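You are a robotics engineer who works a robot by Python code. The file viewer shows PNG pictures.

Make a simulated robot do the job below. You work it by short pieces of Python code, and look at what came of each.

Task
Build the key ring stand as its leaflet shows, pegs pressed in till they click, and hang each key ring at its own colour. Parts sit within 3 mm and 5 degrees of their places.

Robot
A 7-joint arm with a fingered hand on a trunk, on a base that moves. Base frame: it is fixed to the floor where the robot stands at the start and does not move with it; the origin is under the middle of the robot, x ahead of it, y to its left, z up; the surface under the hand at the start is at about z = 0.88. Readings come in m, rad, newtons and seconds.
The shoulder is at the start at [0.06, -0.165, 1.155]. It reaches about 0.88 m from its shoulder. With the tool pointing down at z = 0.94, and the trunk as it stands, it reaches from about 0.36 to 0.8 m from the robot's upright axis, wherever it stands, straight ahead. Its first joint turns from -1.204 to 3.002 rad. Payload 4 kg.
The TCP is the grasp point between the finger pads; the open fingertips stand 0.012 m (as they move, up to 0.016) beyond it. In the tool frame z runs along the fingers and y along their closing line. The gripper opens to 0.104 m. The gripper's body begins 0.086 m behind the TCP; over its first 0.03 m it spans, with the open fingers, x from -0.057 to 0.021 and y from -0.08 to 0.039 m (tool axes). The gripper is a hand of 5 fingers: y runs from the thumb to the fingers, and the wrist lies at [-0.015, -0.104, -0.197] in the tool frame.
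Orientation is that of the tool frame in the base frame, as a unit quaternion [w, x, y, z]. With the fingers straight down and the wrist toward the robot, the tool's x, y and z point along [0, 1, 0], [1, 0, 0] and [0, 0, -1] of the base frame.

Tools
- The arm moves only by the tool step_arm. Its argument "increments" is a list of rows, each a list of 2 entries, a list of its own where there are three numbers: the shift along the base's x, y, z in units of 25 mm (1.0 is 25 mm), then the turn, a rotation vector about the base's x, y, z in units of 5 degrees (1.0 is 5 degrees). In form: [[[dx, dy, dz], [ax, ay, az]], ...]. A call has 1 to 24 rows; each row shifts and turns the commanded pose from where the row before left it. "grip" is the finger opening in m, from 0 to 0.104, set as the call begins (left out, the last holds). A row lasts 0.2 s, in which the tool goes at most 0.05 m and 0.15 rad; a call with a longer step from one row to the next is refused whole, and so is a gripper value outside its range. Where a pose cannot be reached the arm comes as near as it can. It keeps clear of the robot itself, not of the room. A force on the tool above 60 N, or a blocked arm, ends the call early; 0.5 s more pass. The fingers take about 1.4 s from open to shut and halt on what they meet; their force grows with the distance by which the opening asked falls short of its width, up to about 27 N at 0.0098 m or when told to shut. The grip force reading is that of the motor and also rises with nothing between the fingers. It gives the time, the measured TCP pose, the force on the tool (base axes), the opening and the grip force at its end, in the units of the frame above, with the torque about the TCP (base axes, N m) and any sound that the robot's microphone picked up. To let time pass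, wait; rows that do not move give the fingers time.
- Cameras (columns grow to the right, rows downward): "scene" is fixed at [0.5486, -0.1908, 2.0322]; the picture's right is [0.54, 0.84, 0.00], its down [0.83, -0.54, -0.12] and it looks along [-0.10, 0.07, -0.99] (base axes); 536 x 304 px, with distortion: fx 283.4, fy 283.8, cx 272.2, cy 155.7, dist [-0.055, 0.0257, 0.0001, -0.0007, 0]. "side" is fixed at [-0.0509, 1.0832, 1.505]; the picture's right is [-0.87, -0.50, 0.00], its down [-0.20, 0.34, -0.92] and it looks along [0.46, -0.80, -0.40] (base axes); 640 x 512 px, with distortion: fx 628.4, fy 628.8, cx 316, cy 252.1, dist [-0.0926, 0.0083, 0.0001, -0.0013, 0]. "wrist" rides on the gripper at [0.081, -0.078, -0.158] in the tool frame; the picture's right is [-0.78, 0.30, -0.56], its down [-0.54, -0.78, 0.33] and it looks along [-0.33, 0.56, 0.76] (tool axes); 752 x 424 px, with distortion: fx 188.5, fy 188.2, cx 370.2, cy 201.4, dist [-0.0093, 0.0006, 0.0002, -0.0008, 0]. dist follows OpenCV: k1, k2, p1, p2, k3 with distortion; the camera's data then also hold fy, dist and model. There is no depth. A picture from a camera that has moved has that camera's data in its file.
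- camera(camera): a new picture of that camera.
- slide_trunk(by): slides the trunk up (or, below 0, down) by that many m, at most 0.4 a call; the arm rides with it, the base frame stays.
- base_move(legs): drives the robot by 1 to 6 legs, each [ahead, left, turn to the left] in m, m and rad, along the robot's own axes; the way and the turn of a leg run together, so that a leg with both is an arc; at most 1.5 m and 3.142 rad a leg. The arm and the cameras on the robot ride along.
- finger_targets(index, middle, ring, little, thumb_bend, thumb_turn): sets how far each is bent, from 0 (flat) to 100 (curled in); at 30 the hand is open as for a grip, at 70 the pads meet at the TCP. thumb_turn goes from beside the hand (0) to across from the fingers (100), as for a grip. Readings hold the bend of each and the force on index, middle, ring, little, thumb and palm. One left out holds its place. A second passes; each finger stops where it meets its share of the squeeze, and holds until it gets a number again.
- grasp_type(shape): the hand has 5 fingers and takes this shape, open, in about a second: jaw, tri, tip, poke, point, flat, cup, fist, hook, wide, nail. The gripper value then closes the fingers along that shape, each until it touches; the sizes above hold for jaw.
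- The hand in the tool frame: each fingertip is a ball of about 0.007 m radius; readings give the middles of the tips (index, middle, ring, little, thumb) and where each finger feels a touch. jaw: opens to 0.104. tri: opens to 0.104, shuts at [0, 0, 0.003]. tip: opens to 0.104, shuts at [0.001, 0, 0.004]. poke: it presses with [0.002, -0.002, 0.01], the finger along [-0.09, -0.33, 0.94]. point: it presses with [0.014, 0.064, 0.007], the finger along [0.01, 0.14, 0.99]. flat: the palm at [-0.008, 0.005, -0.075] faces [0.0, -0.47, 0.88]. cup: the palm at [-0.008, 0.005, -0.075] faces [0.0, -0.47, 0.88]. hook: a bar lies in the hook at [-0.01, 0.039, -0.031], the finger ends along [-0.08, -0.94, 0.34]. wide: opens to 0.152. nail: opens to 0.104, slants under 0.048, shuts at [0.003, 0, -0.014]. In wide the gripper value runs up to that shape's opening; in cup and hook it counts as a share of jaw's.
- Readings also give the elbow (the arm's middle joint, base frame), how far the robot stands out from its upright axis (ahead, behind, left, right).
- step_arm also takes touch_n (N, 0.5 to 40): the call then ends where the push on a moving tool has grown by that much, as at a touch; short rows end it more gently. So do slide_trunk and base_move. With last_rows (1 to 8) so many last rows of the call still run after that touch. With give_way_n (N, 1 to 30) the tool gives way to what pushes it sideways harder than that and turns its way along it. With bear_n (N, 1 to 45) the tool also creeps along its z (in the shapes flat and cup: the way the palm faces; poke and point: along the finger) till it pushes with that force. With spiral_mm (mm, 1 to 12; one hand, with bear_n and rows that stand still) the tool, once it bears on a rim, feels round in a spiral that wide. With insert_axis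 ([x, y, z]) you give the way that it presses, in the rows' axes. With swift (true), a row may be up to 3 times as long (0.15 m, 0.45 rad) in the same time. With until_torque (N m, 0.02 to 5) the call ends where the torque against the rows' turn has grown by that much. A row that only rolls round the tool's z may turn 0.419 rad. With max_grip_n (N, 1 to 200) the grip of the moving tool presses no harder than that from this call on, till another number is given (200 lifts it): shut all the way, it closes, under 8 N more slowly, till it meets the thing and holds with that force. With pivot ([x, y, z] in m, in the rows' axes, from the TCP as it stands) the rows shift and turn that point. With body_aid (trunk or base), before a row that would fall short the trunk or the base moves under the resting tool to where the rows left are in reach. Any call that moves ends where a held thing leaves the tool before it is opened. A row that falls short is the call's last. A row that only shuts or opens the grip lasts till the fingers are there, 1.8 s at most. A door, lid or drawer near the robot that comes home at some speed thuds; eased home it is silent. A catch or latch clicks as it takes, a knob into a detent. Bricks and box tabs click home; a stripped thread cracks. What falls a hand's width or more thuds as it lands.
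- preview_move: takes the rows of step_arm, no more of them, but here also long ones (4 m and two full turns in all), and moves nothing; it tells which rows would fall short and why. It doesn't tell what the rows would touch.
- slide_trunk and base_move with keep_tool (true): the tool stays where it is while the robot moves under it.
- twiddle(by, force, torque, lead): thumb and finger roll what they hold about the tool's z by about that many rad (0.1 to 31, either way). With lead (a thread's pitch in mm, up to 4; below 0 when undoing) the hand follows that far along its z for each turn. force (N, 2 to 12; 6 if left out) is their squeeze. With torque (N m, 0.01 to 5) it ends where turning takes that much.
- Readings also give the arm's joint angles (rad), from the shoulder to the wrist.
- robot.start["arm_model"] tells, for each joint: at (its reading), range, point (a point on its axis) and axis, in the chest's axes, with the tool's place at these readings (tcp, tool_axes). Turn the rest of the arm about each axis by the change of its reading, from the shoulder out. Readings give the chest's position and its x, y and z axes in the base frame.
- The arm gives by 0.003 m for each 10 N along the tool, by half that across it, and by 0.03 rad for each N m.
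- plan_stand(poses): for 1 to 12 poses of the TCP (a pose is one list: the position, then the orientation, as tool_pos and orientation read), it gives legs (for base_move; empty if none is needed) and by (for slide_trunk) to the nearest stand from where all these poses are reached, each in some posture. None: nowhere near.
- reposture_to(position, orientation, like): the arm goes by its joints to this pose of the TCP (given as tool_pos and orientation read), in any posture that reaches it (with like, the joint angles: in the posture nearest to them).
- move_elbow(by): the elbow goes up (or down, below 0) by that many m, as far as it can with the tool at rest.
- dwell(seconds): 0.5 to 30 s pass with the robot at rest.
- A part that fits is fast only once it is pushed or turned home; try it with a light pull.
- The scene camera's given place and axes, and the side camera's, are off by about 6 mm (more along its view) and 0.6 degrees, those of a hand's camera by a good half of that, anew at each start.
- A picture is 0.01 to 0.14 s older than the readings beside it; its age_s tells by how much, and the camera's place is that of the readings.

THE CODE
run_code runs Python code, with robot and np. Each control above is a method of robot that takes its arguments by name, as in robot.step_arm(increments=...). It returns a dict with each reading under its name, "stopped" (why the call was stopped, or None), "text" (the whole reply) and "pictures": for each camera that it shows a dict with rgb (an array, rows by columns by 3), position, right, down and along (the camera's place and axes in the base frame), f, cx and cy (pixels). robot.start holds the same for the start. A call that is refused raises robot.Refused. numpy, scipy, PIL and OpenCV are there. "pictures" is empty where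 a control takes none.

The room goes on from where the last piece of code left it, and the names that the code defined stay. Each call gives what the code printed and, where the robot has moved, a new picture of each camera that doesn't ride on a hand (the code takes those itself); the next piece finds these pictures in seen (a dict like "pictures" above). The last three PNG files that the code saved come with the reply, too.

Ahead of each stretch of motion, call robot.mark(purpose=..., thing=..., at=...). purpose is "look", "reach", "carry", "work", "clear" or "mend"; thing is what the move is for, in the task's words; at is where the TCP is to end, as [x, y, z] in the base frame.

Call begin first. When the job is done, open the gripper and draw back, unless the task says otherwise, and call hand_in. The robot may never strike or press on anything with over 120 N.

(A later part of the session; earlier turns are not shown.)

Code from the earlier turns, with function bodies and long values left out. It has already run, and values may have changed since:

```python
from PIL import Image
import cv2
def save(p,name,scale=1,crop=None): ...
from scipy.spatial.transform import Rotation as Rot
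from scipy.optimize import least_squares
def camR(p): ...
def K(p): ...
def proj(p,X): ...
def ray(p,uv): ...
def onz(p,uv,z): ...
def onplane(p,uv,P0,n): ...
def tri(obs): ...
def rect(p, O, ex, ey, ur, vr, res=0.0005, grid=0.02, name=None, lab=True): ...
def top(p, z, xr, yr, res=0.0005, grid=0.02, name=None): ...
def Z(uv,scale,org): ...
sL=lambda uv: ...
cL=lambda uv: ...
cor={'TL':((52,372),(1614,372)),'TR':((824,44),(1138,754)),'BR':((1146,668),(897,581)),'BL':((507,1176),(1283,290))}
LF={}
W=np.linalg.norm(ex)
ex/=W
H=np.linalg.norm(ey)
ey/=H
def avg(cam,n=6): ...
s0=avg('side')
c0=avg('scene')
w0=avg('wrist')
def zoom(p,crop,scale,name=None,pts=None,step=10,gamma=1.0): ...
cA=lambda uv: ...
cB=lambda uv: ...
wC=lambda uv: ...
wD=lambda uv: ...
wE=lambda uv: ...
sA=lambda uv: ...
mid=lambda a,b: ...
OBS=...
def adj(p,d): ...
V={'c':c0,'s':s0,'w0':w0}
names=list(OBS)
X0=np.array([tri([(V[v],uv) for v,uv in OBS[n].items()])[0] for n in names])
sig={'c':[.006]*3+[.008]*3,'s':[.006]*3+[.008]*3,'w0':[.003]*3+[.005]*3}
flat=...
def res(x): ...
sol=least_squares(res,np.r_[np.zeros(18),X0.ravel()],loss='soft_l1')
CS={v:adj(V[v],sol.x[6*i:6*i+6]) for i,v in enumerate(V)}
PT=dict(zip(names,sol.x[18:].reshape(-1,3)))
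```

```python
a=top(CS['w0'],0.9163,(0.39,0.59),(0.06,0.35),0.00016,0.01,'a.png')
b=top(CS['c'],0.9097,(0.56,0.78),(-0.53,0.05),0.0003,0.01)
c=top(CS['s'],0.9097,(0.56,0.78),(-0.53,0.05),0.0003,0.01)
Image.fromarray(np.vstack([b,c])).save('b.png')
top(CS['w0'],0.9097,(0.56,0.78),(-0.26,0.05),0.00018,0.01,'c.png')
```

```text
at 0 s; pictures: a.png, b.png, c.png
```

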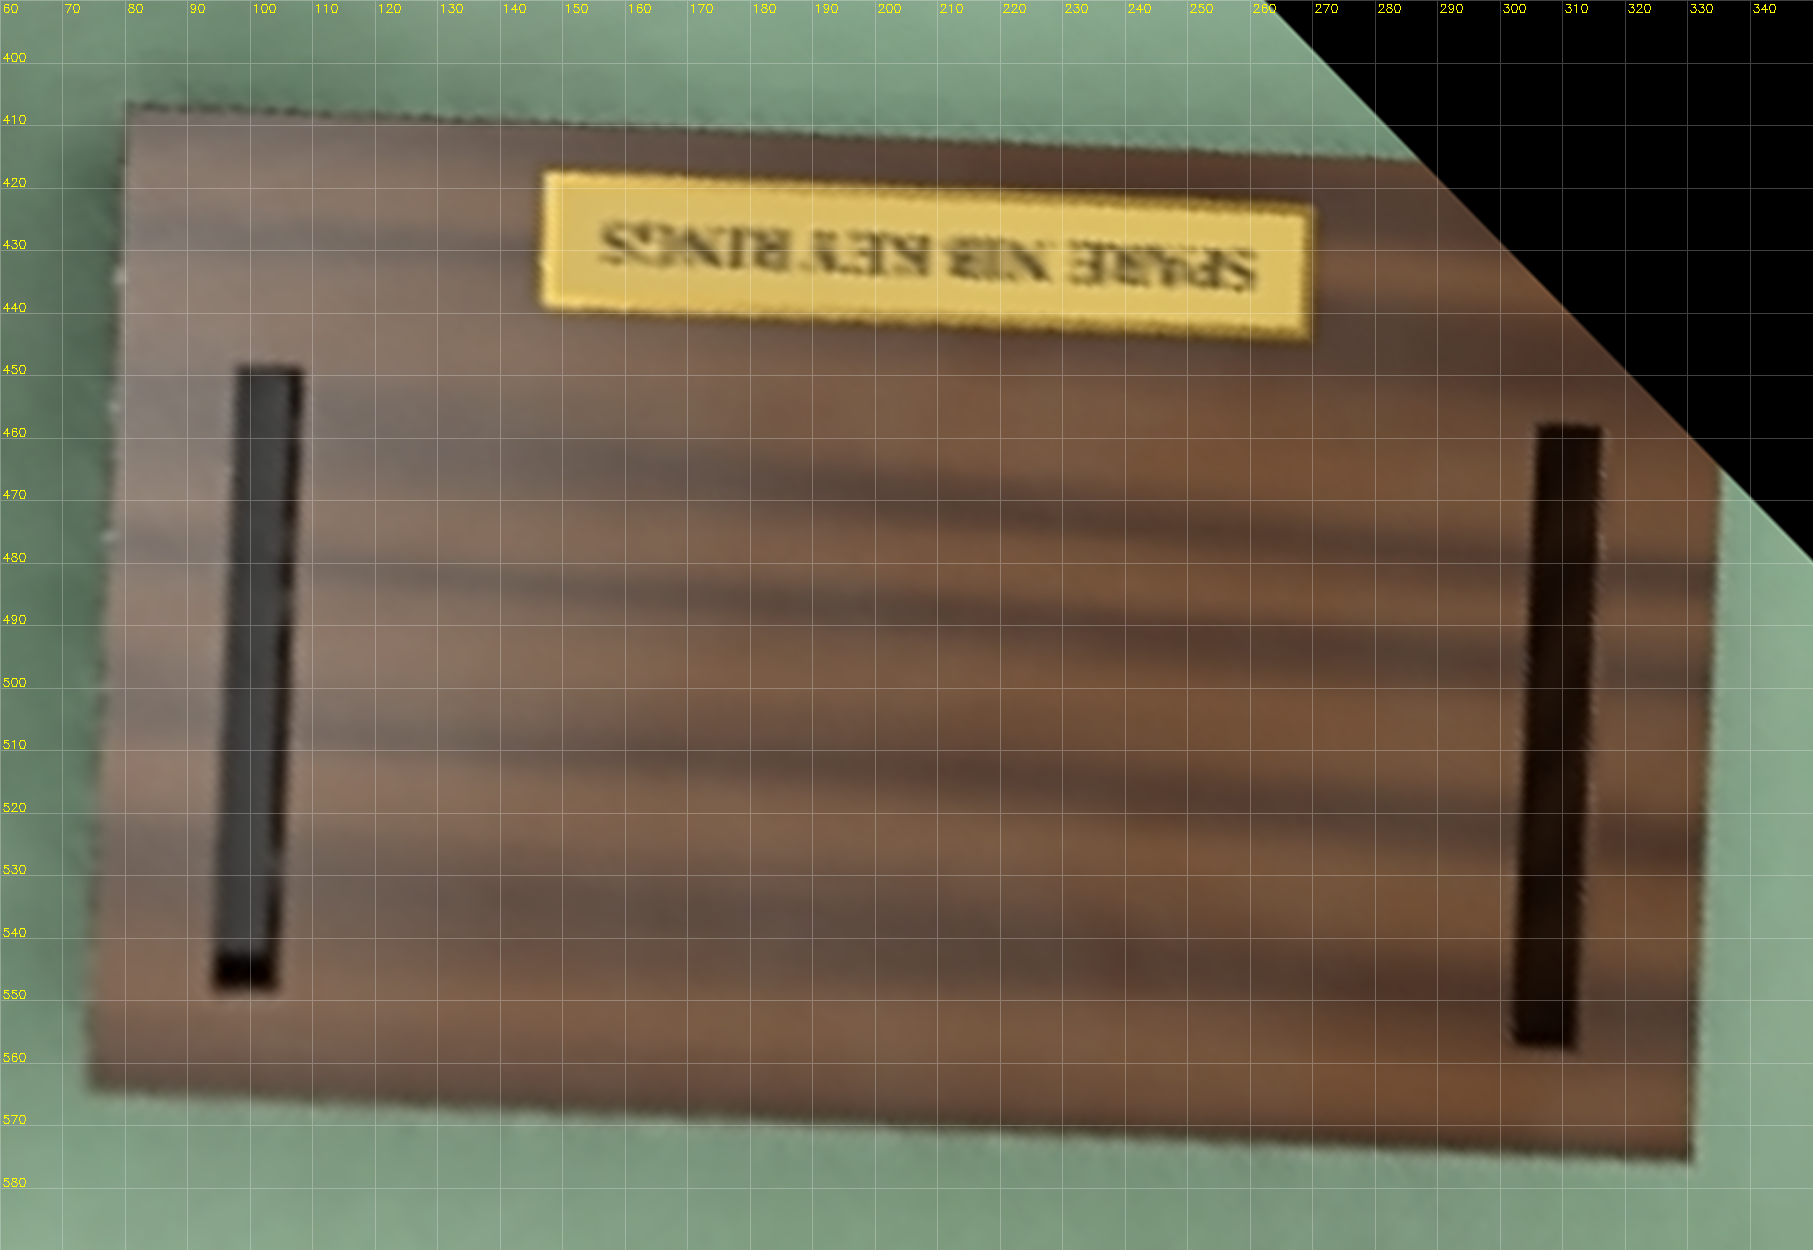

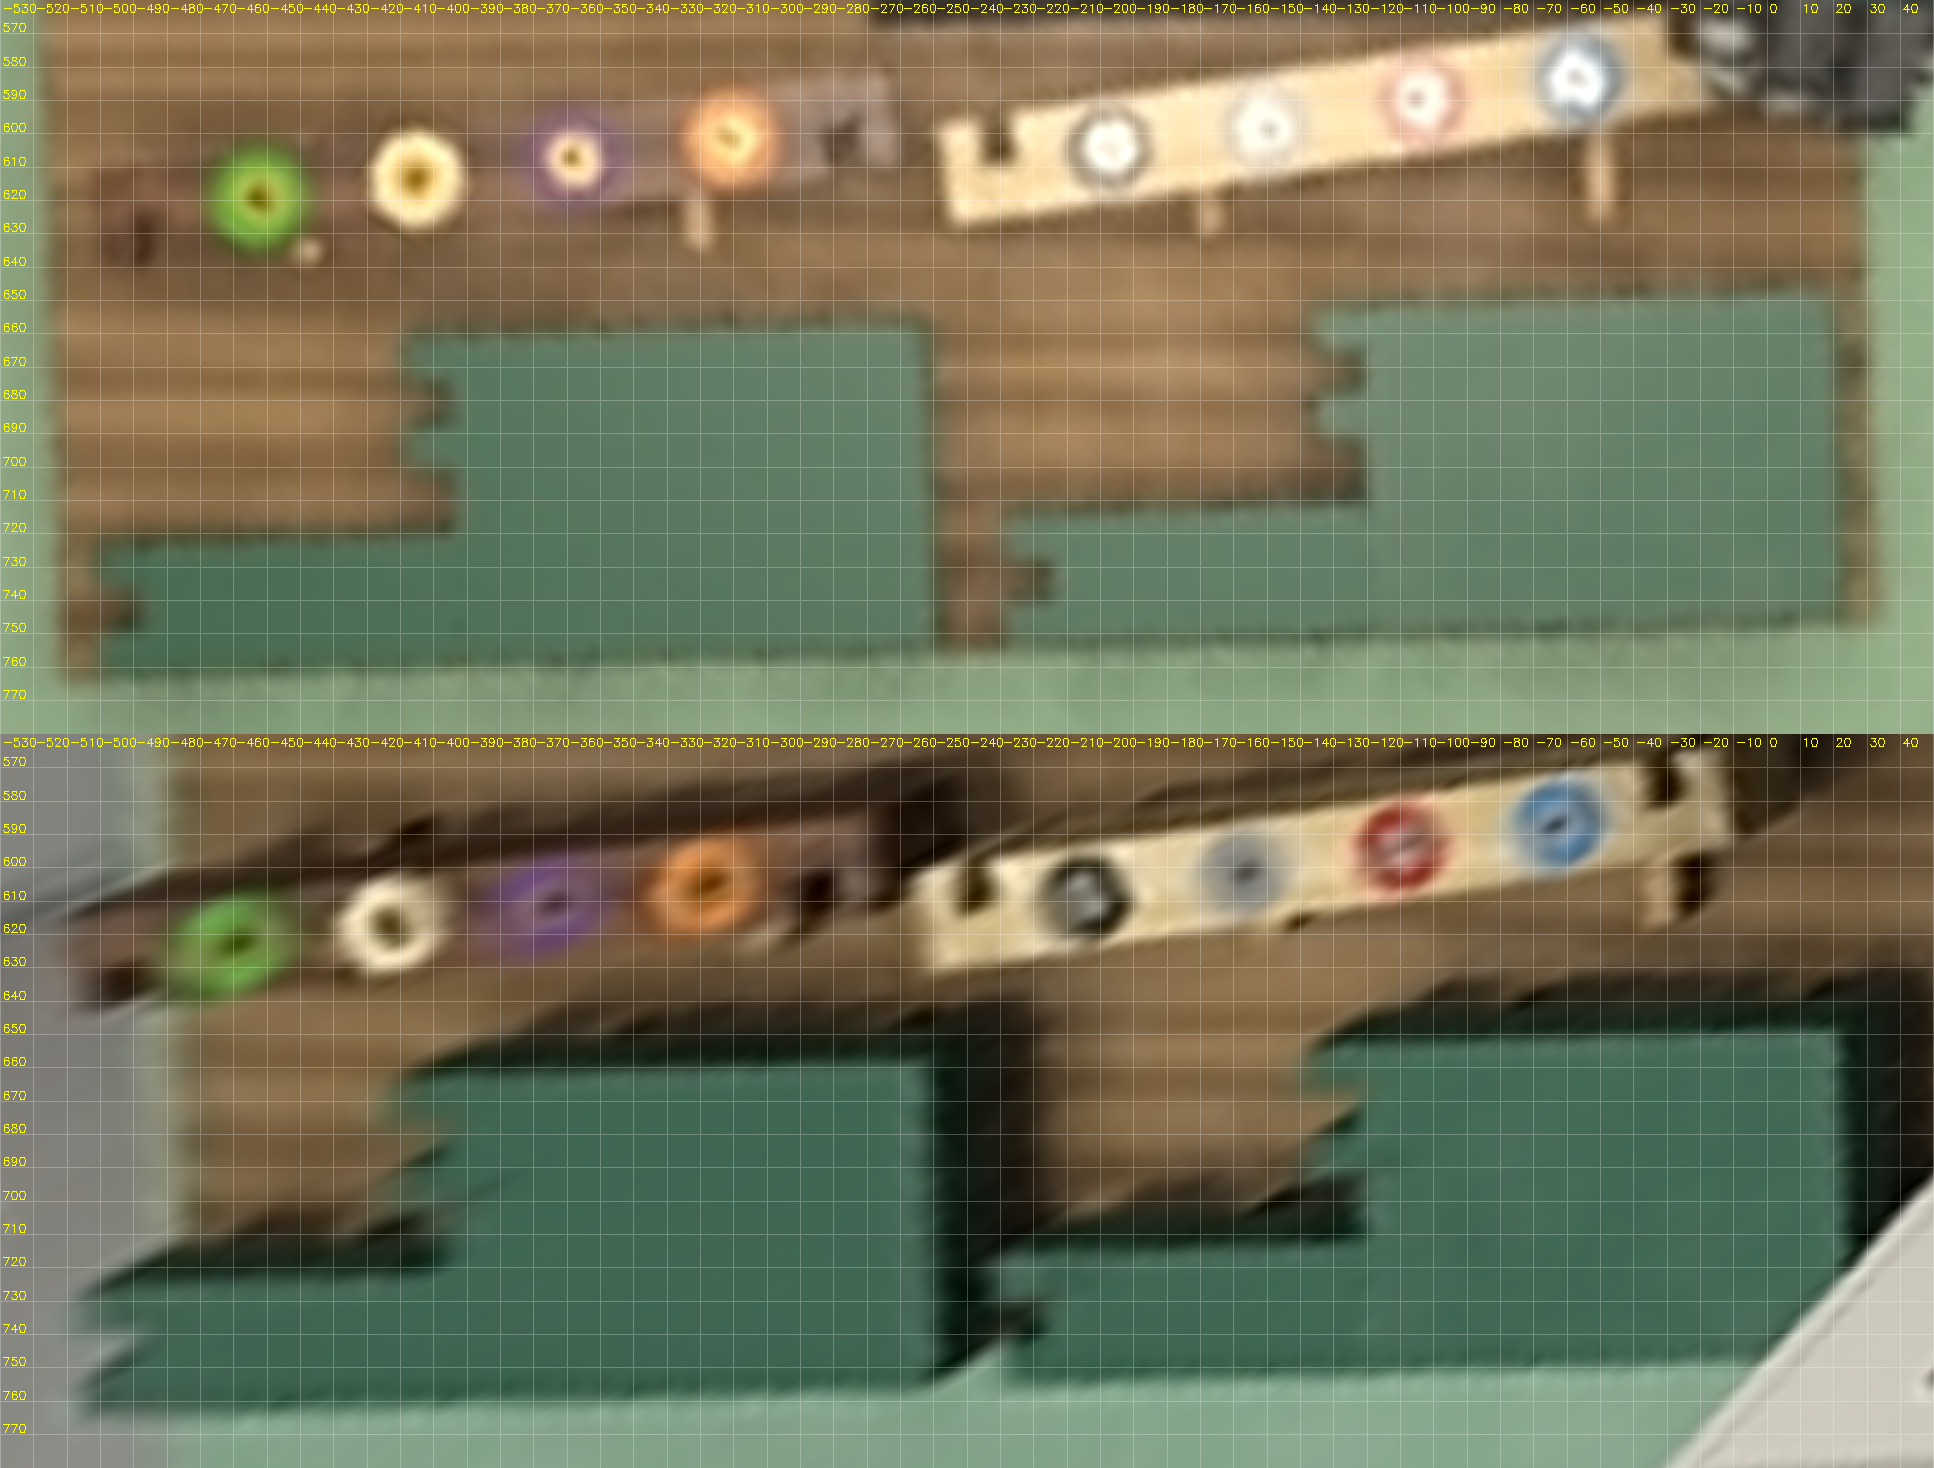

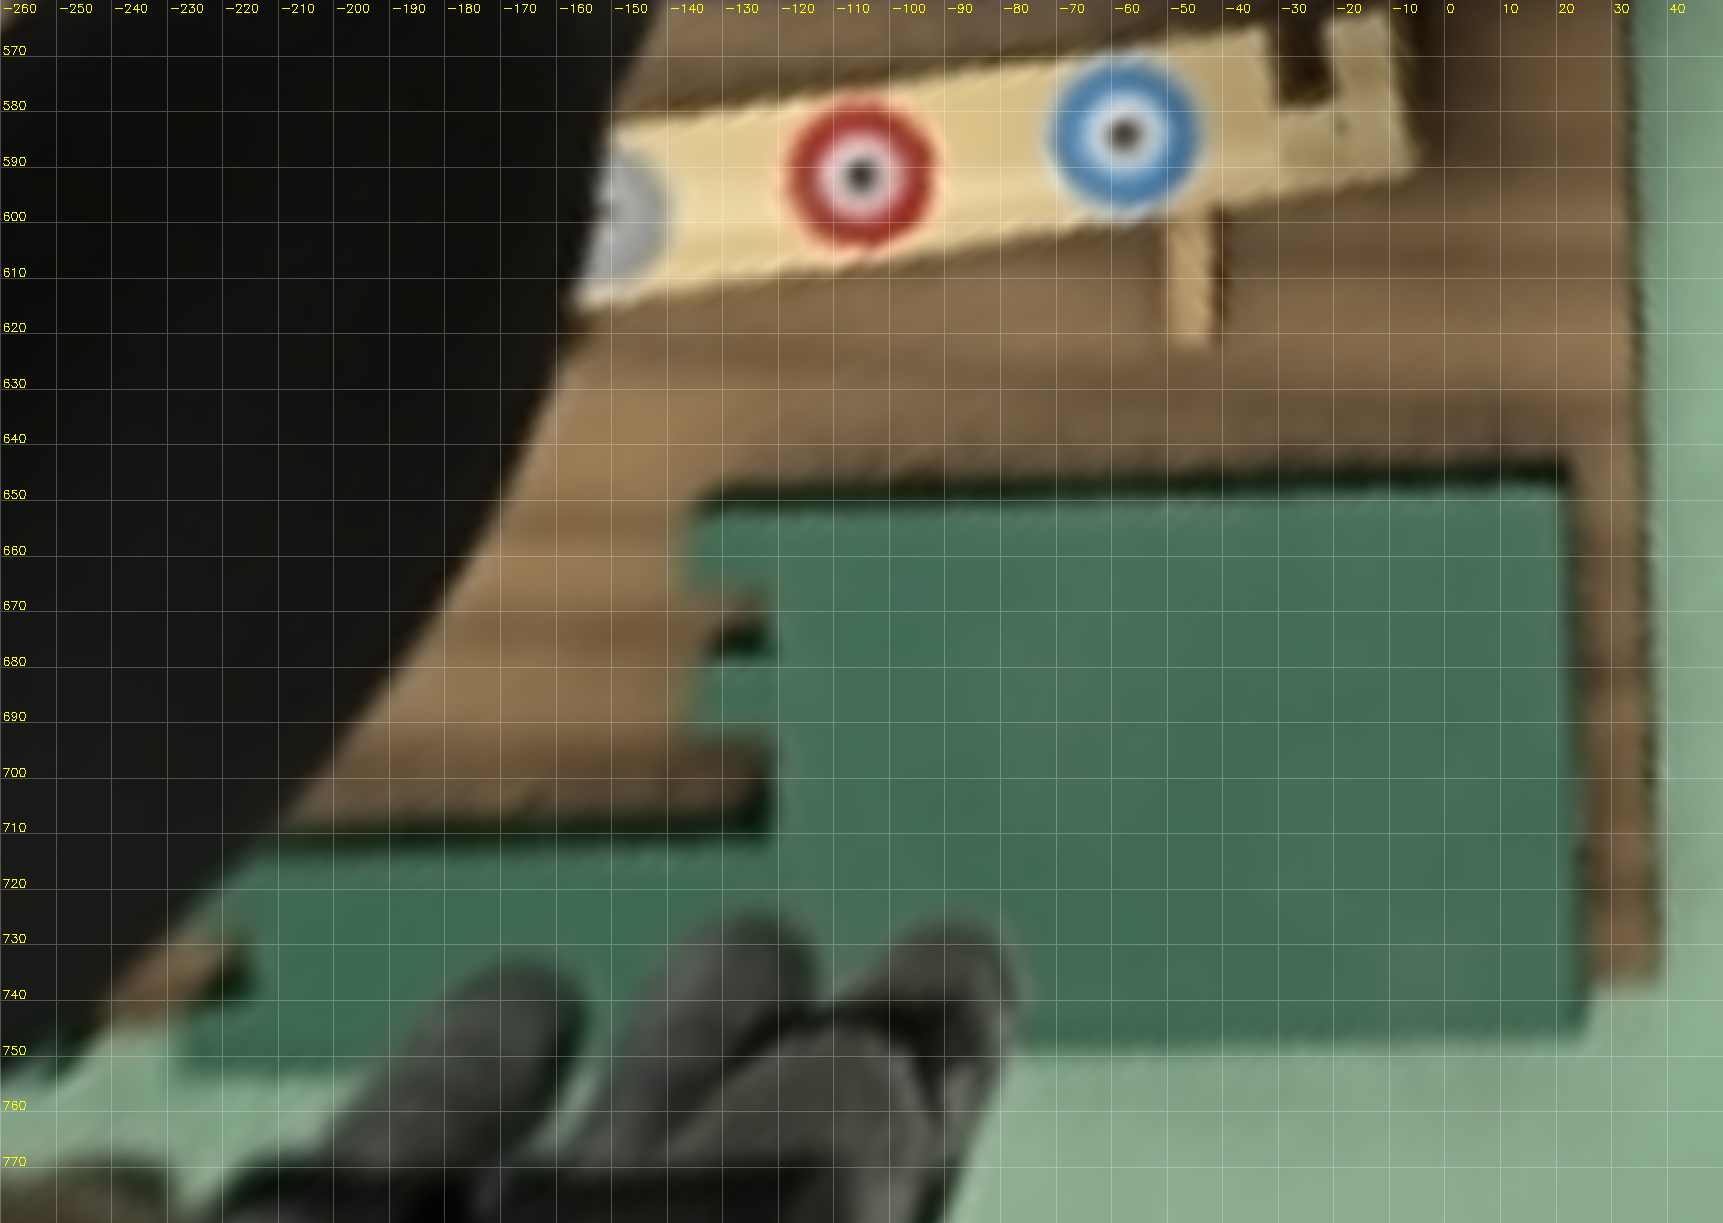

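```python
AM=robot.start['arm_model']
q0=np.array(AM['at']);QR=np.array(AM['range']);AP=np.array(AM['point']);AA=np.array(AM['axis']);AA/=np.linalg.norm(AA,axis=1)[:,None]
def ortho(R):
    U,S,Vt=np.linalg.svd(R);return U@Vt
T0p=np.array(AM['tcp']);T0R=ortho(np.array(AM['tool_axes']).T)
def rodr(a,t):
    Kk=np.array([[0,-a[2],a[1]],[a[2],0,-a[0]],[-a[1],a[0],0]]);return np.eye(3)+np.sin(t)*Kk+(1-np.cos(t))*Kk@Kk
def fk(q,full=False):
    R=np.eye(3);t=np.zeros(3);ps=[];ax=[]
    for i in range(7):
        ps.append(R@AP[i]+t);ax.append(R@AA[i])
        Ri=rodr(AA[i],q[i]-q0[i]);t=t+R@(AP[i]-Ri@AP[i]);R=R@Ri
    if full: return R@T0p+t,R@T0R,np.array(ps),np.array(ax)
    return R@T0p+t,R@T0R
def chest(bx,by,h,z=1.1548): return np.array([bx,by,z]),rodr([0,0,1],h)
def ik(p,R,q,C,iters=80,lim=True,null=None):
    cp,cR=C;pl=cR.T@(p-cp);Rl=cR.T@R;q=np.array(q,float)
    for it in range(iters):
        tp,tR,ps,ax=fk(q,True)
        e=np.r_[pl-tp,0.3*Rot.from_matrix(Rl@tR.T).as_rotvec()]
        if np.linalg.norm(e)<1e-4 and null is None: break
        J=np.vstack([np.cross(ax,tp-ps).T,0.3*ax.T])
        Ji=J.T@np.linalg.inv(J@J.T+1e-4*np.eye(6))
        dq=Ji@e
        if null is not None and it<iters-8: dq+=(np.eye(7)-Ji@J)@null(q)
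        dq*=min(1,0.4/(np.abs(dq).max()+1e-9));q=q+dq
        if lim: q=np.clip(q,QR[:,0],QR[:,1])
    return q,np.linalg.norm(e)
def nullmid(q):
    m=QR.mean(1);h=(QR[:,1]-QR[:,0])/2;u=(q-m)/h;return -0.3*u**5
def margin(q): return np.minimum(q-QR[:,0],QR[:,1]-q).min()
def pts(q,C):
    tp,tR,ps,ax=fk(q,True);return ps@C[1].T+C[0]
def q2R(q): return Rot.from_quat([q[1],q[2],q[3],q[0]]).as_matrix()
def R2q(R):
    q=Rot.from_matrix(R).as_quat();return [float(q[3]),float(q[0]),float(q[1]),float(q[2])]
rx=lambda d:rodr([1,0,0],np.radians(d));ry=lambda d:rodr([0,1,0],np.radians(d));rz=lambda d:rodr([0,0,1],np.radians(d))
RD=np.array([[0,1,0],[1,0,0],[0,0,-1.]]).T
def track(poses,q,C,n=8,null=nullmid):
    out=[]
    for (p0,R0),(p1,R1) in zip(poses[:-1],poses[1:]):
        rv=Rot.from_matrix(R1@R0.T).as_rotvec();worst=0;mm=9
        for s in np.linspace(0,1,n+1)[1:]:
            q,e=ik(p0+(np.array(p1)-p0)*s,Rot.from_rotvec(rv*s).as_matrix()@R0,q,C,20,null=null);worst=max(worst,e);mm=min(mm,margin(q))
        out.append((q,worst,mm))
    return out
Pst=(np.array(robot.start['tool_pos']),RD)
Rp=rz(1.8)@rx(9)@RD; Ri=rz(-2.5)@rx(-90)@rx(9)@RD
for bx,by in [(0,0),(0,0.1),(0,0.2),(0,0.3),(-0.03,0.25)]:
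    C=chest(bx,by,0)
    q,e=ik(Pst[0]+[bx,by,0],RD,q0,C)
    o=track([(Pst[0]+[bx,by,0],RD),(np.array([.70,-.12,.907]),Rp),(np.array([.65,-.08,1.05]),Rp),(np.array([.50,.10,1.10]),Ri),(np.array([.50,.10,1.037]),Ri)],q,C)
    print(bx,by)
    for q,e,m in o: print('  ',np.round(q,2),round(e,4),round(m,2),pts(q,C)[3])
```

```text
0 0
   [ 1.54  0.65 -1.69  1.34 -1.92  0.85 -2.28] 0.0 0.53 [ 0.3388 -0.3536  1.1447]
   [ 1.78  0.68 -1.62  1.55 -1.82  1.13 -2.17] 0.0 0.75 [ 0.3279 -0.361   1.2125]
   [ 2.09 -0.4  -2.2   1.17 -1.76  2.01 -2.36] 0.0649 0.0 [ 0.3285 -0.0149  1.2976]
   [ 1.93 -0.4  -2.24  1.14 -1.83  2.01 -2.27] 0.0747 0.0 [ 0.3487 -0.0155  1.2505]
0 0.1
   [ 1.5   0.81 -1.63  1.28 -1.78  0.81 -2.56] 0.0 0.44 [ 0.305  -0.2955  1.1379]
   [ 1.74  0.87 -1.56  1.54 -1.76  1.11 -2.4 ] 0.0 0.47 [ 0.2871 -0.3106  1.1953]
   [ 2.23 -0.32 -2.28  1.55 -1.68  1.96 -2.19] 0.0 0.05 [0.3153 0.0584 1.3408]
   [ 2.07 -0.34 -2.32  1.52 -1.74  1.98 -2.09] 0.0 0.02 [0.3395 0.0655 1.295 ]
0 0.2
   [ 1.43  0.9  -1.5   1.12 -1.61  0.83 -2.91] 0.0 0.09 [ 0.2811 -0.2174  1.1249]
   [ 1.68  1.01 -1.48  1.43 -1.67  1.12 -2.68] 0.0 0.13 [ 0.253  -0.2402  1.1796]
   [ 2.31 -0.1  -2.37  1.83 -1.76  1.88 -2.09] 0.0 0.13 [0.3156 0.0866 1.371 ]
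   [ 2.15 -0.14 -2.42  1.81 -1.8   1.9  -1.97] 0.0 0.11 [0.3448 0.0976 1.3267]
0 0.3
   [ 1.32  0.88 -1.22  0.79 -1.53  0.96 -3.  ] 0.097 0.0 [ 0.2827 -0.1128  1.1048]
   [ 1.6   1.07 -1.34  1.22 -1.58  1.16 -2.99] 0.0778 0.0 [ 0.2365 -0.152   1.166 ]
   [ 2.33  0.16 -2.47  2.03 -1.96  1.85 -2.08] 0.0 0.1 [0.3113 0.0959 1.3777]
   [ 2.18  0.11 -2.52  2.01 -2.    1.87 -1.95] 0.0 0.05 [0.3438 0.1107 1.3366]
-0.03 0.25
   [ 1.37  0.78 -1.31  0.76 -1.54  0.92 -3.  ] 0.0693 0.0 [ 0.2787 -0.1378  1.1104]
   [ 1.65  0.96 -1.42  1.18 -1.6   1.12 -2.9 ] 0.0496 0.0 [ 0.2377 -0.1796  1.175 ]
   [ 2.27  0.04 -2.42  1.84 -1.91  1.85 -2.15] 0.0 0.15 [0.2964 0.0874 1.3633]
   [ 2.12  0.01 -2.46  1.82 -1.96  1.87 -2.04] 0.0 0.11 [0.3242 0.0977 1.3209]
at 0 s; pictures: none, as the robot has not moved
```

```python
top(CS['c'],0.886,(-0.5,1.0),(-1.2,1.0),0.0013,0.1,'a.png')
for uv in [(12,666),(1085,0)]: print(onz(CS['c'],cL(uv),0.886))
for uv in [(324,476),(493,224),(37,366),(311,194)]: print(onz(CS['s'],uv,0.886))
print(onz(CS['w0'],(0,406),0.886),onz(CS['w0'],(290,423),0.886))
zoom(s0,(300,0,640,512),3,'b.png',step=50)
```

```text
[ 0.3251 -0.5634  0.886 ]
[0.3284 0.5027 0.886 ]
[0.2659 0.505  0.886 ]
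[ 0.3245 -0.568   0.886 ]
[0.8316 0.5292 0.886 ]
[ 0.8916 -0.5381  0.886 ]
[0.2863 0.1818 0.886 ] [ 0.3048 -0.1028  0.886 ]
at 0 s; pictures: a.png, b.png
```

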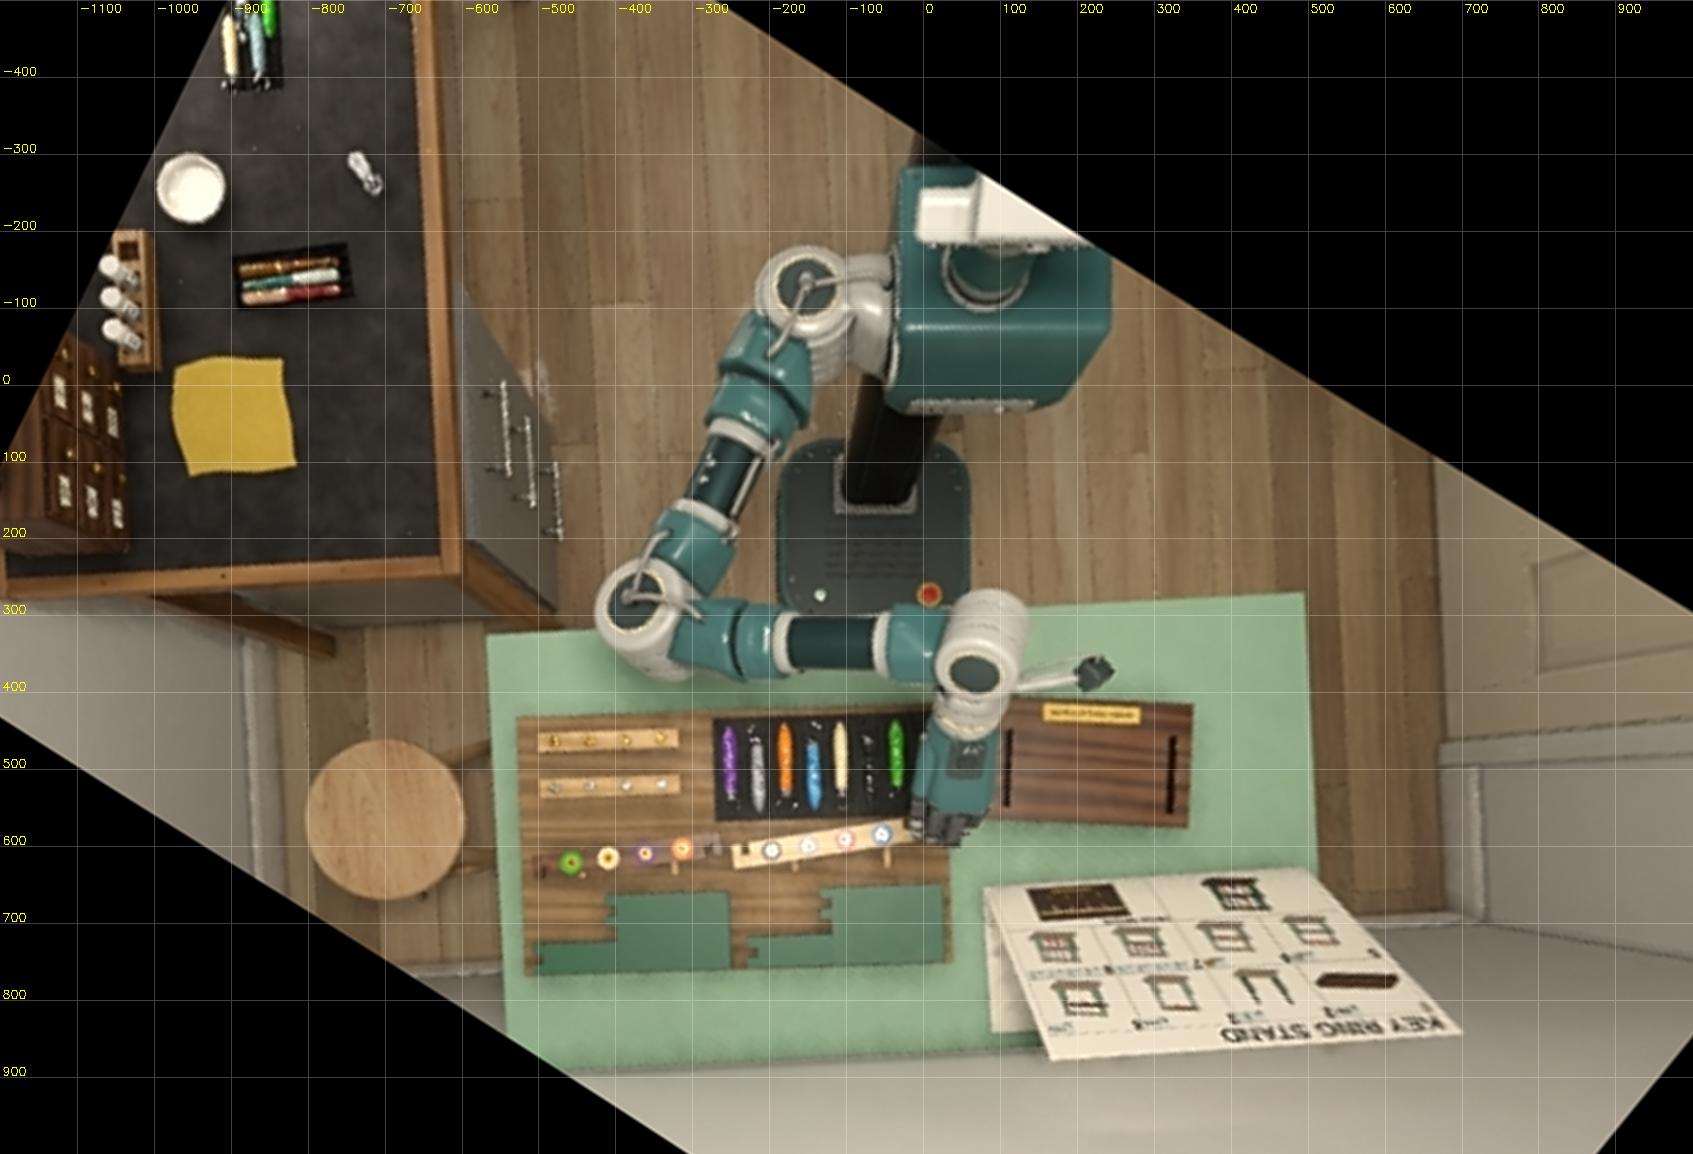

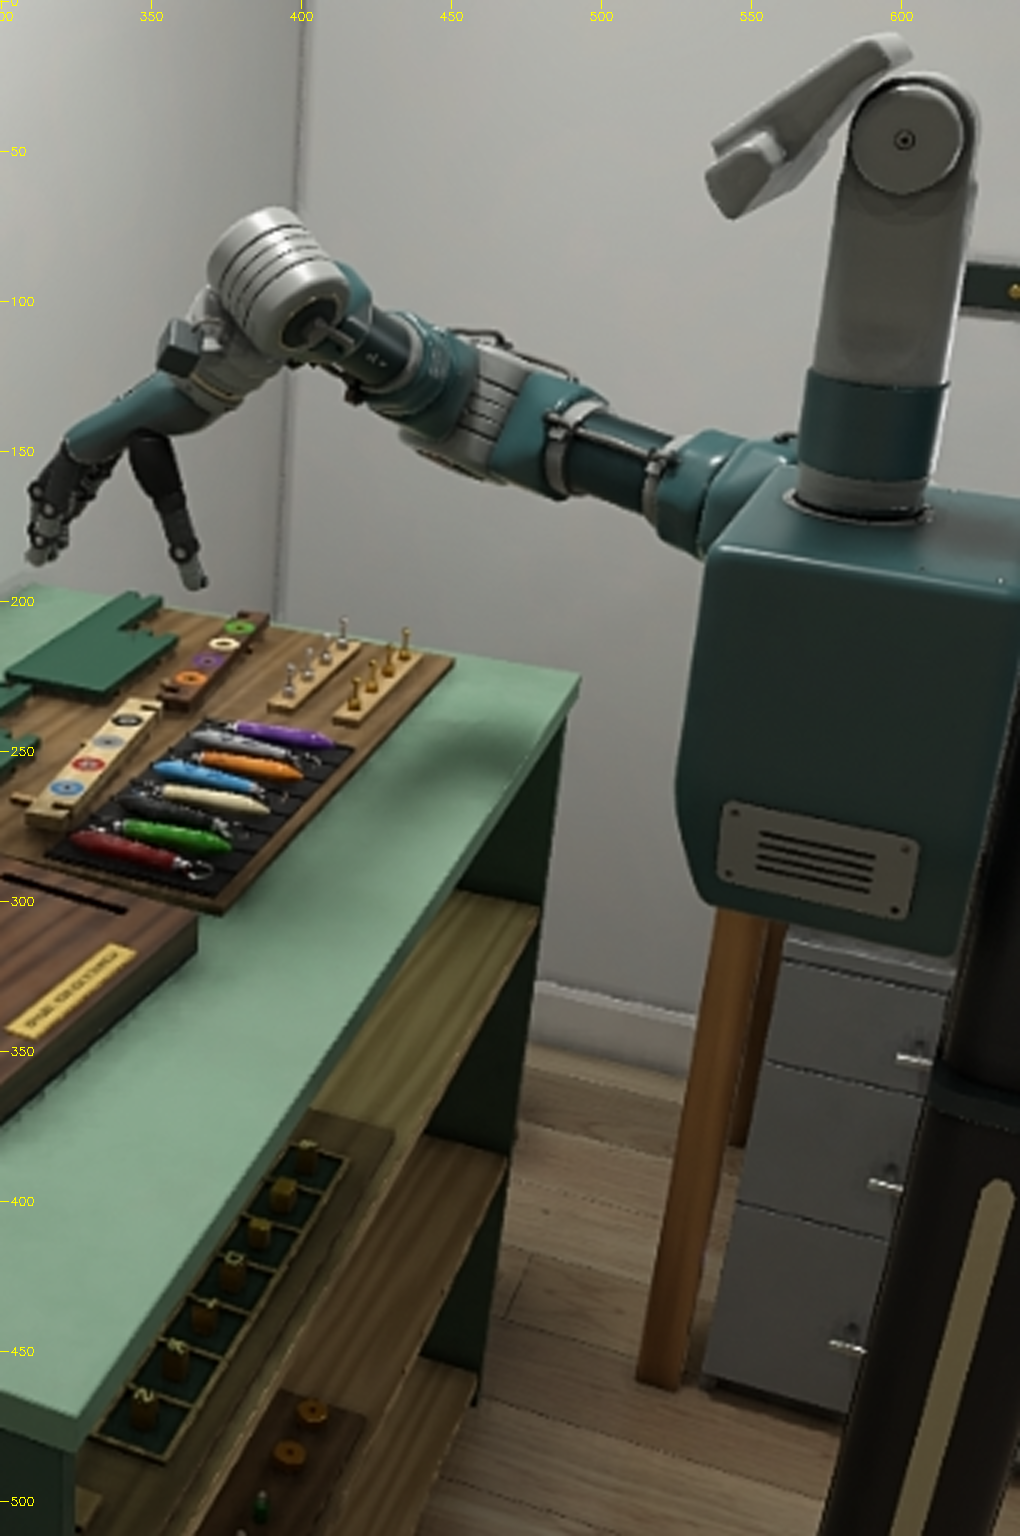

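```python
for bx,by,h in [(0,0,0),(0,-0.1,0),(0,-0.2,0),(0.0,-0.1,-0.2)]:
    C=chest(bx,by,h)
    st=(rodr([0,0,1],h)@Pst[0]+[bx,by,0],rodr([0,0,1],h)@RD)
    o=track([st,(np.array([.711,-.392,1.0]),Rp),(np.array([.711,-.392,.907]),Rp)],q0,C)
    print(bx,by,h)
    for q,e,m in o: print('  ',np.round(q,2),round(e,4),round(m,2),pts(q,C)[3])
for bx,by,h in [(-0.03,0.38,0),(-0.03,0.45,0),(-0.05,0.45,-0.2),(-0.05,0.5,-0.3)]:
    C=chest(bx,by,h)
    st=(rodr([0,0,1],h)@Pst[0]+[bx,by,0],rodr([0,0,1],h)@RD)
    o=track([st,(np.array([.51,.309,1.12]),Ri),(np.array([.51,.309,1.037]),Ri)],q0,C)
    print(bx,by,h)
    for q,e,m in o: print('  ',np.round(q,2),round(e,4),round(m,2),pts(q,C)[3],pts(q,C)[5])
def rows_to(p0,R0,p1,R1,n):
    rv=Rot.from_matrix(R1@R0.T).as_rotvec()
    return [[((np.array(p1)-p0)/n/0.025).tolist(),(np.degrees(rv)/n/5).tolist()] for i in range(n)]
r=robot.preview_move(increments=rows_to(Pst[0],RD,[.711,-.392,1.0],Rp,10)+rows_to(np.array([.711,-.392,1.0]),Rp,[.711,-.392,.907],Rp,3))
print(r)
```

```text
0 0 0
   [ 1.53  0.87 -1.33  0.84 -1.54  1.07 -3.  ] 0.0584 0.0 [ 0.2921 -0.4091  1.1514]
   [ 1.33  0.85 -1.26  0.83 -1.56  0.93 -3.  ] 0.0724 0.0 [ 0.29   -0.4062  1.1058]
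0 -0.1 0
   [ 1.6   0.85 -1.5   1.12 -1.62  1.   -2.85] 0.0 0.15 [ 0.2954 -0.5058  1.1636]
   [ 1.44  0.85 -1.51  1.11 -1.65  0.83 -2.85] 0.0 0.15 [ 0.2948 -0.5046  1.125 ]
0 -0.2 0
   [ 1.65  0.75 -1.59  1.25 -1.72  0.98 -2.56] 0.0 0.45 [ 0.3192 -0.5791  1.176 ]
   [ 1.51  0.74 -1.65  1.25 -1.8   0.82 -2.51] 0.0 0.45 [ 0.3207 -0.5776  1.139 ]
0.0 -0.1 -0.2
   [ 1.59  0.52 -1.48  0.91 -1.58  1.   -2.94] 0.0 0.06 [ 0.2912 -0.4811  1.1644]
   [ 1.45  0.52 -1.5   0.9  -1.61  0.85 -2.96] 0.0 0.05 [ 0.2904 -0.4794  1.12  ]
-0.03 0.38 0
   [ 2.25 -0.14 -2.34  1.62 -1.81  1.88 -2.25] 0.0 0.12 [0.2946 0.2777 1.3566] [0.414  0.5058 1.1657]
   [ 2.06 -0.17 -2.38  1.6  -1.88  1.91 -2.11] 0.0 0.1 [0.3266 0.2876 1.3006] [0.414  0.5058 1.0827]
-0.03 0.45 0
   [ 2.29  0.03 -2.4   1.79 -1.91  1.85 -2.22] 0.0 0.16 [0.2918 0.2903 1.3691] [0.414  0.5058 1.1657]
   [ 2.1  -0.01 -2.45  1.76 -1.97  1.87 -2.07] 0.0 0.12 [0.3271 0.3027 1.315 ] [0.414  0.5058 1.0827]
-0.05 0.45 -0.2
   [ 2.21 -0.15 -2.28  1.57 -1.98  1.8  -2.35] 0.0 0.21 [0.2568 0.2904 1.3435] [0.414  0.5058 1.1657]
   [ 2.02 -0.19 -2.33  1.54 -2.07  1.83 -2.23] 0.0 0.17 [0.2867 0.2948 1.2877] [0.414  0.5058 1.0827]
-0.05 0.5 -0.3
   [ 2.2  -0.13 -2.27  1.59 -2.06  1.74 -2.37] 0.0 0.27 [0.2394 0.3035 1.3427] [0.414  0.5058 1.1657]
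   [ 2.02 -0.17 -2.32  1.56 -2.15  1.78 -2.25] 0.0 0.23 [0.2693 0.306  1.2874] [0.414  0.5058 1.0827]
{'stopped': None, 'text': 'would fall short: row 10, 13 (row 10: joint 7 at its end (1 is at the shoulder); short by 0.031 m and 0.017 rad; another posture of the arm reaches the last pose; with body_aid the robot looks for a place from which the rows are in reach)\nfingertips at the last pose, as now bent (base frame): [[0.767, -0.383, 0.905], [0.769, -0.4, 0.901], [0.77, -0.417, 0.903], [0.768, -0.435, 0.919], [0.651, -0.393, 0.905]]', 'would fall short': 'row 10, 13 (row 10: joint 7 at its end (1 is at the shoulder); short by 0.031 m and 0.017 rad; another posture of the arm reaches the last pose; with body_aid the robot looks for a place from which the rows are in reach)', 'fingertips at the last pose, as now bent (base frame)': [[0.767, -0.383, 0.905], [0.769, -0.4, 0.901], [0.77, -0.417, 0.903], [0.768, -0.435, 0.919], [0.651, -0.393, 0.905]], 'pictures': {}}
at 0 s; pictures: scene, side
```

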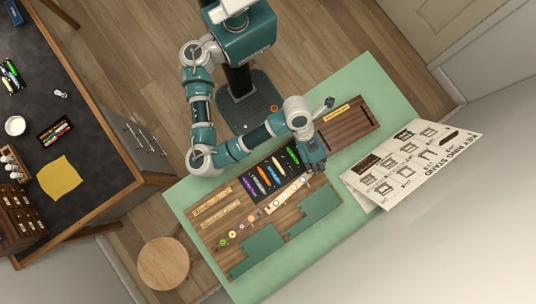

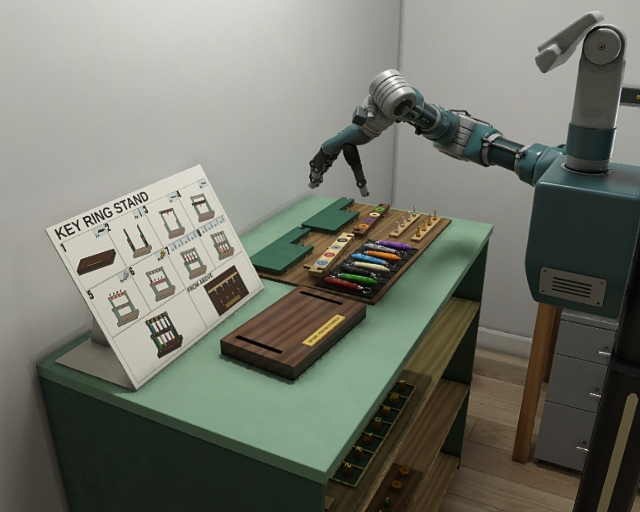

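```python
from scipy.spatial.transform import Slerp
ST={'r':robot.start}
LOG=[]
def cur():
    r=ST['r'];return np.array(r['tool_pos'],float),q2R(r['orientation'])
def brief(r):
    ks=['t','stopped','tool_pos','ft_force','moment','width','grip_force','finger forces','joint angles','elbow']
    print(' | '.join('%s %s'%(k,r.get(k)) for k in ks if k in r))
    known=set(ks)|{'text','orientation','shape','bend','fingertips','trunk travel left (down, up)','robot x, y, heading','stands out','chest position','chest axes','pictures'}
    for k in r:
        if k not in known: print('   ',k,':',r[k])
def do(fn,quiet=False,**kw):
    r=getattr(robot,fn)(**kw)
    if 'tool_pos' in r: ST['r']=r
    LOG.append((fn,kw,{k:v for k,v in r.items() if k!='pictures'}))
    if not quiet: brief(r)
    return r
def path(wps,v=0.04,w=0.13,smooth=2.0,start=None,ease=1.5):
    # wps: list of (p,R[,speed factor]); returns poses, one per row, with rounded corners and eased ends
    p0,R0=start or cur();P=[p0];Rs=[R0];T=[0.]
    for wp in wps:
        p,R=np.array(wp[0],float),wp[1];f=wp[2] if len(wp)>2 else 1
        d=max(np.linalg.norm(p-P[-1])/(v*f),Rot.from_matrix(R@Rs[-1].T).magnitude()/(w*f),1e-3)
        P.append(p);Rs.append(R);T.append(T[-1]+d)
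    P=np.array(P);sl=Slerp(T,Rot.from_matrix(Rs))
    half=smooth/2;n=max(1,int(np.ceil(T[-1]+smooth-1e-6)));out=[]
    for t in np.linspace(-half,T[-1]+half,n+1)[1:]:
        ts=np.clip(t+np.linspace(-half,half,21),0,T[-1])
        p=np.array([np.interp(ts,T,P[:,i]).mean() for i in range(3)])
        out.append((p,sl(ts).mean().as_matrix()))
    out[-1]=(P[-1],Rs[-1])
    return out
def torows(poses,start=None):
    p0,R0=start or cur();rows=[]
    for p,R in poses:
        rows.append([((p-p0)/0.025).tolist(),(np.degrees(Rot.from_matrix(R@R0.T).as_rotvec())/5).tolist()]);p0,R0=p,R
    return rows
def prev(wps,**kw):
    ps=path(wps,**kw);n=len(ps)
    if n>24: ps=[ps[int(round(i))] for i in np.linspace(0,n-1,24)]
    r=robot.preview_move(increments=torows(ps));print(n,'rows;',r['text'].split('\n')[0]);return r
def go(wps,v=0.04,w=0.13,smooth=2.0,hold=0,quiet=False,**kw):
    ps=path(wps,v,w,smooth);rows=torows(ps)+[[[0,0,0],[0,0,0]]]*hold
    k=int(np.ceil(len(rows)/24));sz=int(np.ceil(len(rows)/k))
    for i in range(0,len(rows),sz):
        r=do('step_arm',quiet=quiet,increments=rows[i:i+sz],**kw)
        if r['stopped'] or 'short' in r['text']: 
            if quiet: brief(r)
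            break
    p,R=cur()
    if not quiet: print('   err mm',np.round((p-ps[-1][0])*1000,1),'deg',np.round(np.degrees(Rot.from_matrix(R@ps[-1][1].T).as_rotvec()),2))
    return r
PICS={}
def snap(name,n=3):
    p=avg('wrist',n);p['tool']=cur();p['r']={k:v for k,v in ST['r'].items() if k!='pictures'};PICS[name]=p;return p
w0['tool']=(np.array(robot.start['tool_pos']),q2R(robot.start['orientation']));w0['r']=robot.start;PICS['w0']=w0
print(robot.camera(camera='wrist').keys())
print(w0['tool'][1].T@(w0['position']-w0['tool'][0]),camR(w0)@w0['tool'][1])
# plate frame: origin bottom-front corner, u to the back, h up
def plate_pt(O,yaw,u,h): return np.array(O)+rz(yaw)@np.array([u,-h,0])
G1=plate_pt([0.6475,0.0215,0.9070],1.75,0.0495,0.140);print(G1)
Rp=rz(1.75)@rx(8)@RD
prev([(G1+[0,0,0.075],Rp),(G1,Rp)])
```

```text
dict_keys(['stopped', 'text', 'taken', 'pictures'])
[ 0.0813 -0.0801 -0.1603] [[-0.7749  0.2962 -0.5583]
 [-0.5357 -0.7766  0.3315]
 [-0.3354  0.5559  0.7606]]
[ 0.7013 -0.1169  0.907 ]
11 rows; every row is in reach
at 0 s; pictures: scene, side
```

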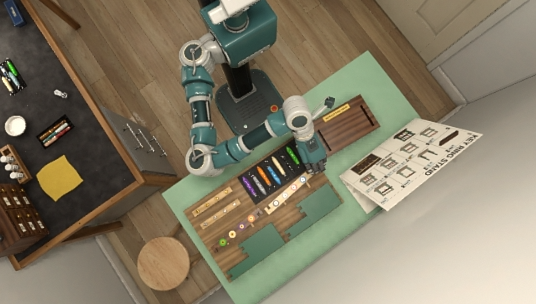

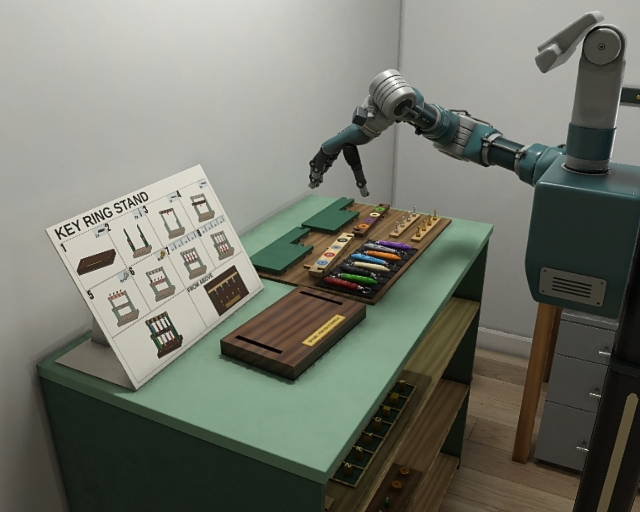

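```python
robot.mark(purpose='reach',thing='first side panel',at=G1.tolist())
do('grasp_type',shape='wide')
r=go([(G1+[0,0,0.06],Rp)],grip=0.122)
print(r['text'])
p=snap('w1');save(p,'a.png',2)
print(p['tool'][1].T@(p['position']-p['tool'][0]),camR(p)@p['tool'][1])
```

```text
t 0.9 | stopped None | tool_pos [0.5219, -0.0071, 1.1123] | ft_force [-0.2, 0.3, 1.1] | moment [-0.02, -0.01, -0.02] | width 0.15 | grip_force 0.0 | finger forces [0.0, 0.1, 0.1, 0.0, 0.0, 0.1] | joint angles [1.618, 0.489, -1.134, 1.916, -2.035, 1.845, -1.897] | elbow [0.3689, -0.3096, 1.1792]
t 3.9 | stopped None | tool_pos [0.6984, -0.1159, 0.9697] | ft_force [-0.4, 0.2, 0.1] | moment [-0.01, -0.01, 0.03] | width 0.1209 | grip_force 0.0 | finger forces [0.1, 0.0, 0.1, 0.0, 0.0, 0.0] | joint angles [1.391, 0.632, -1.244, 1.396, -2.093, 1.185, -2.372] | elbow [0.3407, -0.3511, 1.1096]
    joints allow a turn about the tool's z of : [1.745, -0.349]
   err mm [-2.9  1.   2.7] deg [-0.46 -0.04 -0.05]
t: 3.9
tool_pos: [0.6984, -0.1159, 0.9697]
orientation: [-0.047, 0.695, 0.716, 0.046]
ft_force: [-0.4, 0.2, 0.1]
moment: [-0.01, -0.01, 0.03]
width: 0.1209
grip_force: 0.0
shape: wide
bend: [26.0, 25.0, 24.0, 19.0, 2.0, 98.0]
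finger forces: [0.1, 0.0, 0.1, 0.0, 0.0, 0.0]
fingertips: [[0.0057, 0.0686, -0.0027], [-0.012, 0.0686, -0.0011], [-0.0272, 0.0684, -0.0055], [-0.0427, 0.0653, -0.0254], [-0.0001, -0.0691, -0.0035]]
joint angles: [1.391, 0.632, -1.244, 1.396, -2.093, 1.185, -2.372]
elbow: [0.3407, -0.3511, 1.1096]
joints allow a turn about the tool's z of: [1.745, -0.349]
trunk travel left (down, up): [-0.65, 0.26]
robot x, y, heading: [0.0022, -0.0028, 0.008]
stands out: [0.782, 0.24, 0.24, 0.43]
chest position: [0.0043, -0.0034, 1.1533]
chest axes: [[1.0, 0.0, -0.0032], [0.0, 1.0, 0.0024], [0.0032, -0.0024, 1.0]]
[ 0.0804 -0.0794 -0.1599] [[-0.7758  0.2962 -0.5572]
 [-0.5354 -0.7762  0.3329]
 [-0.3339  0.5566  0.7607]]
at 4 s; pictures: scene, side, a.png
```

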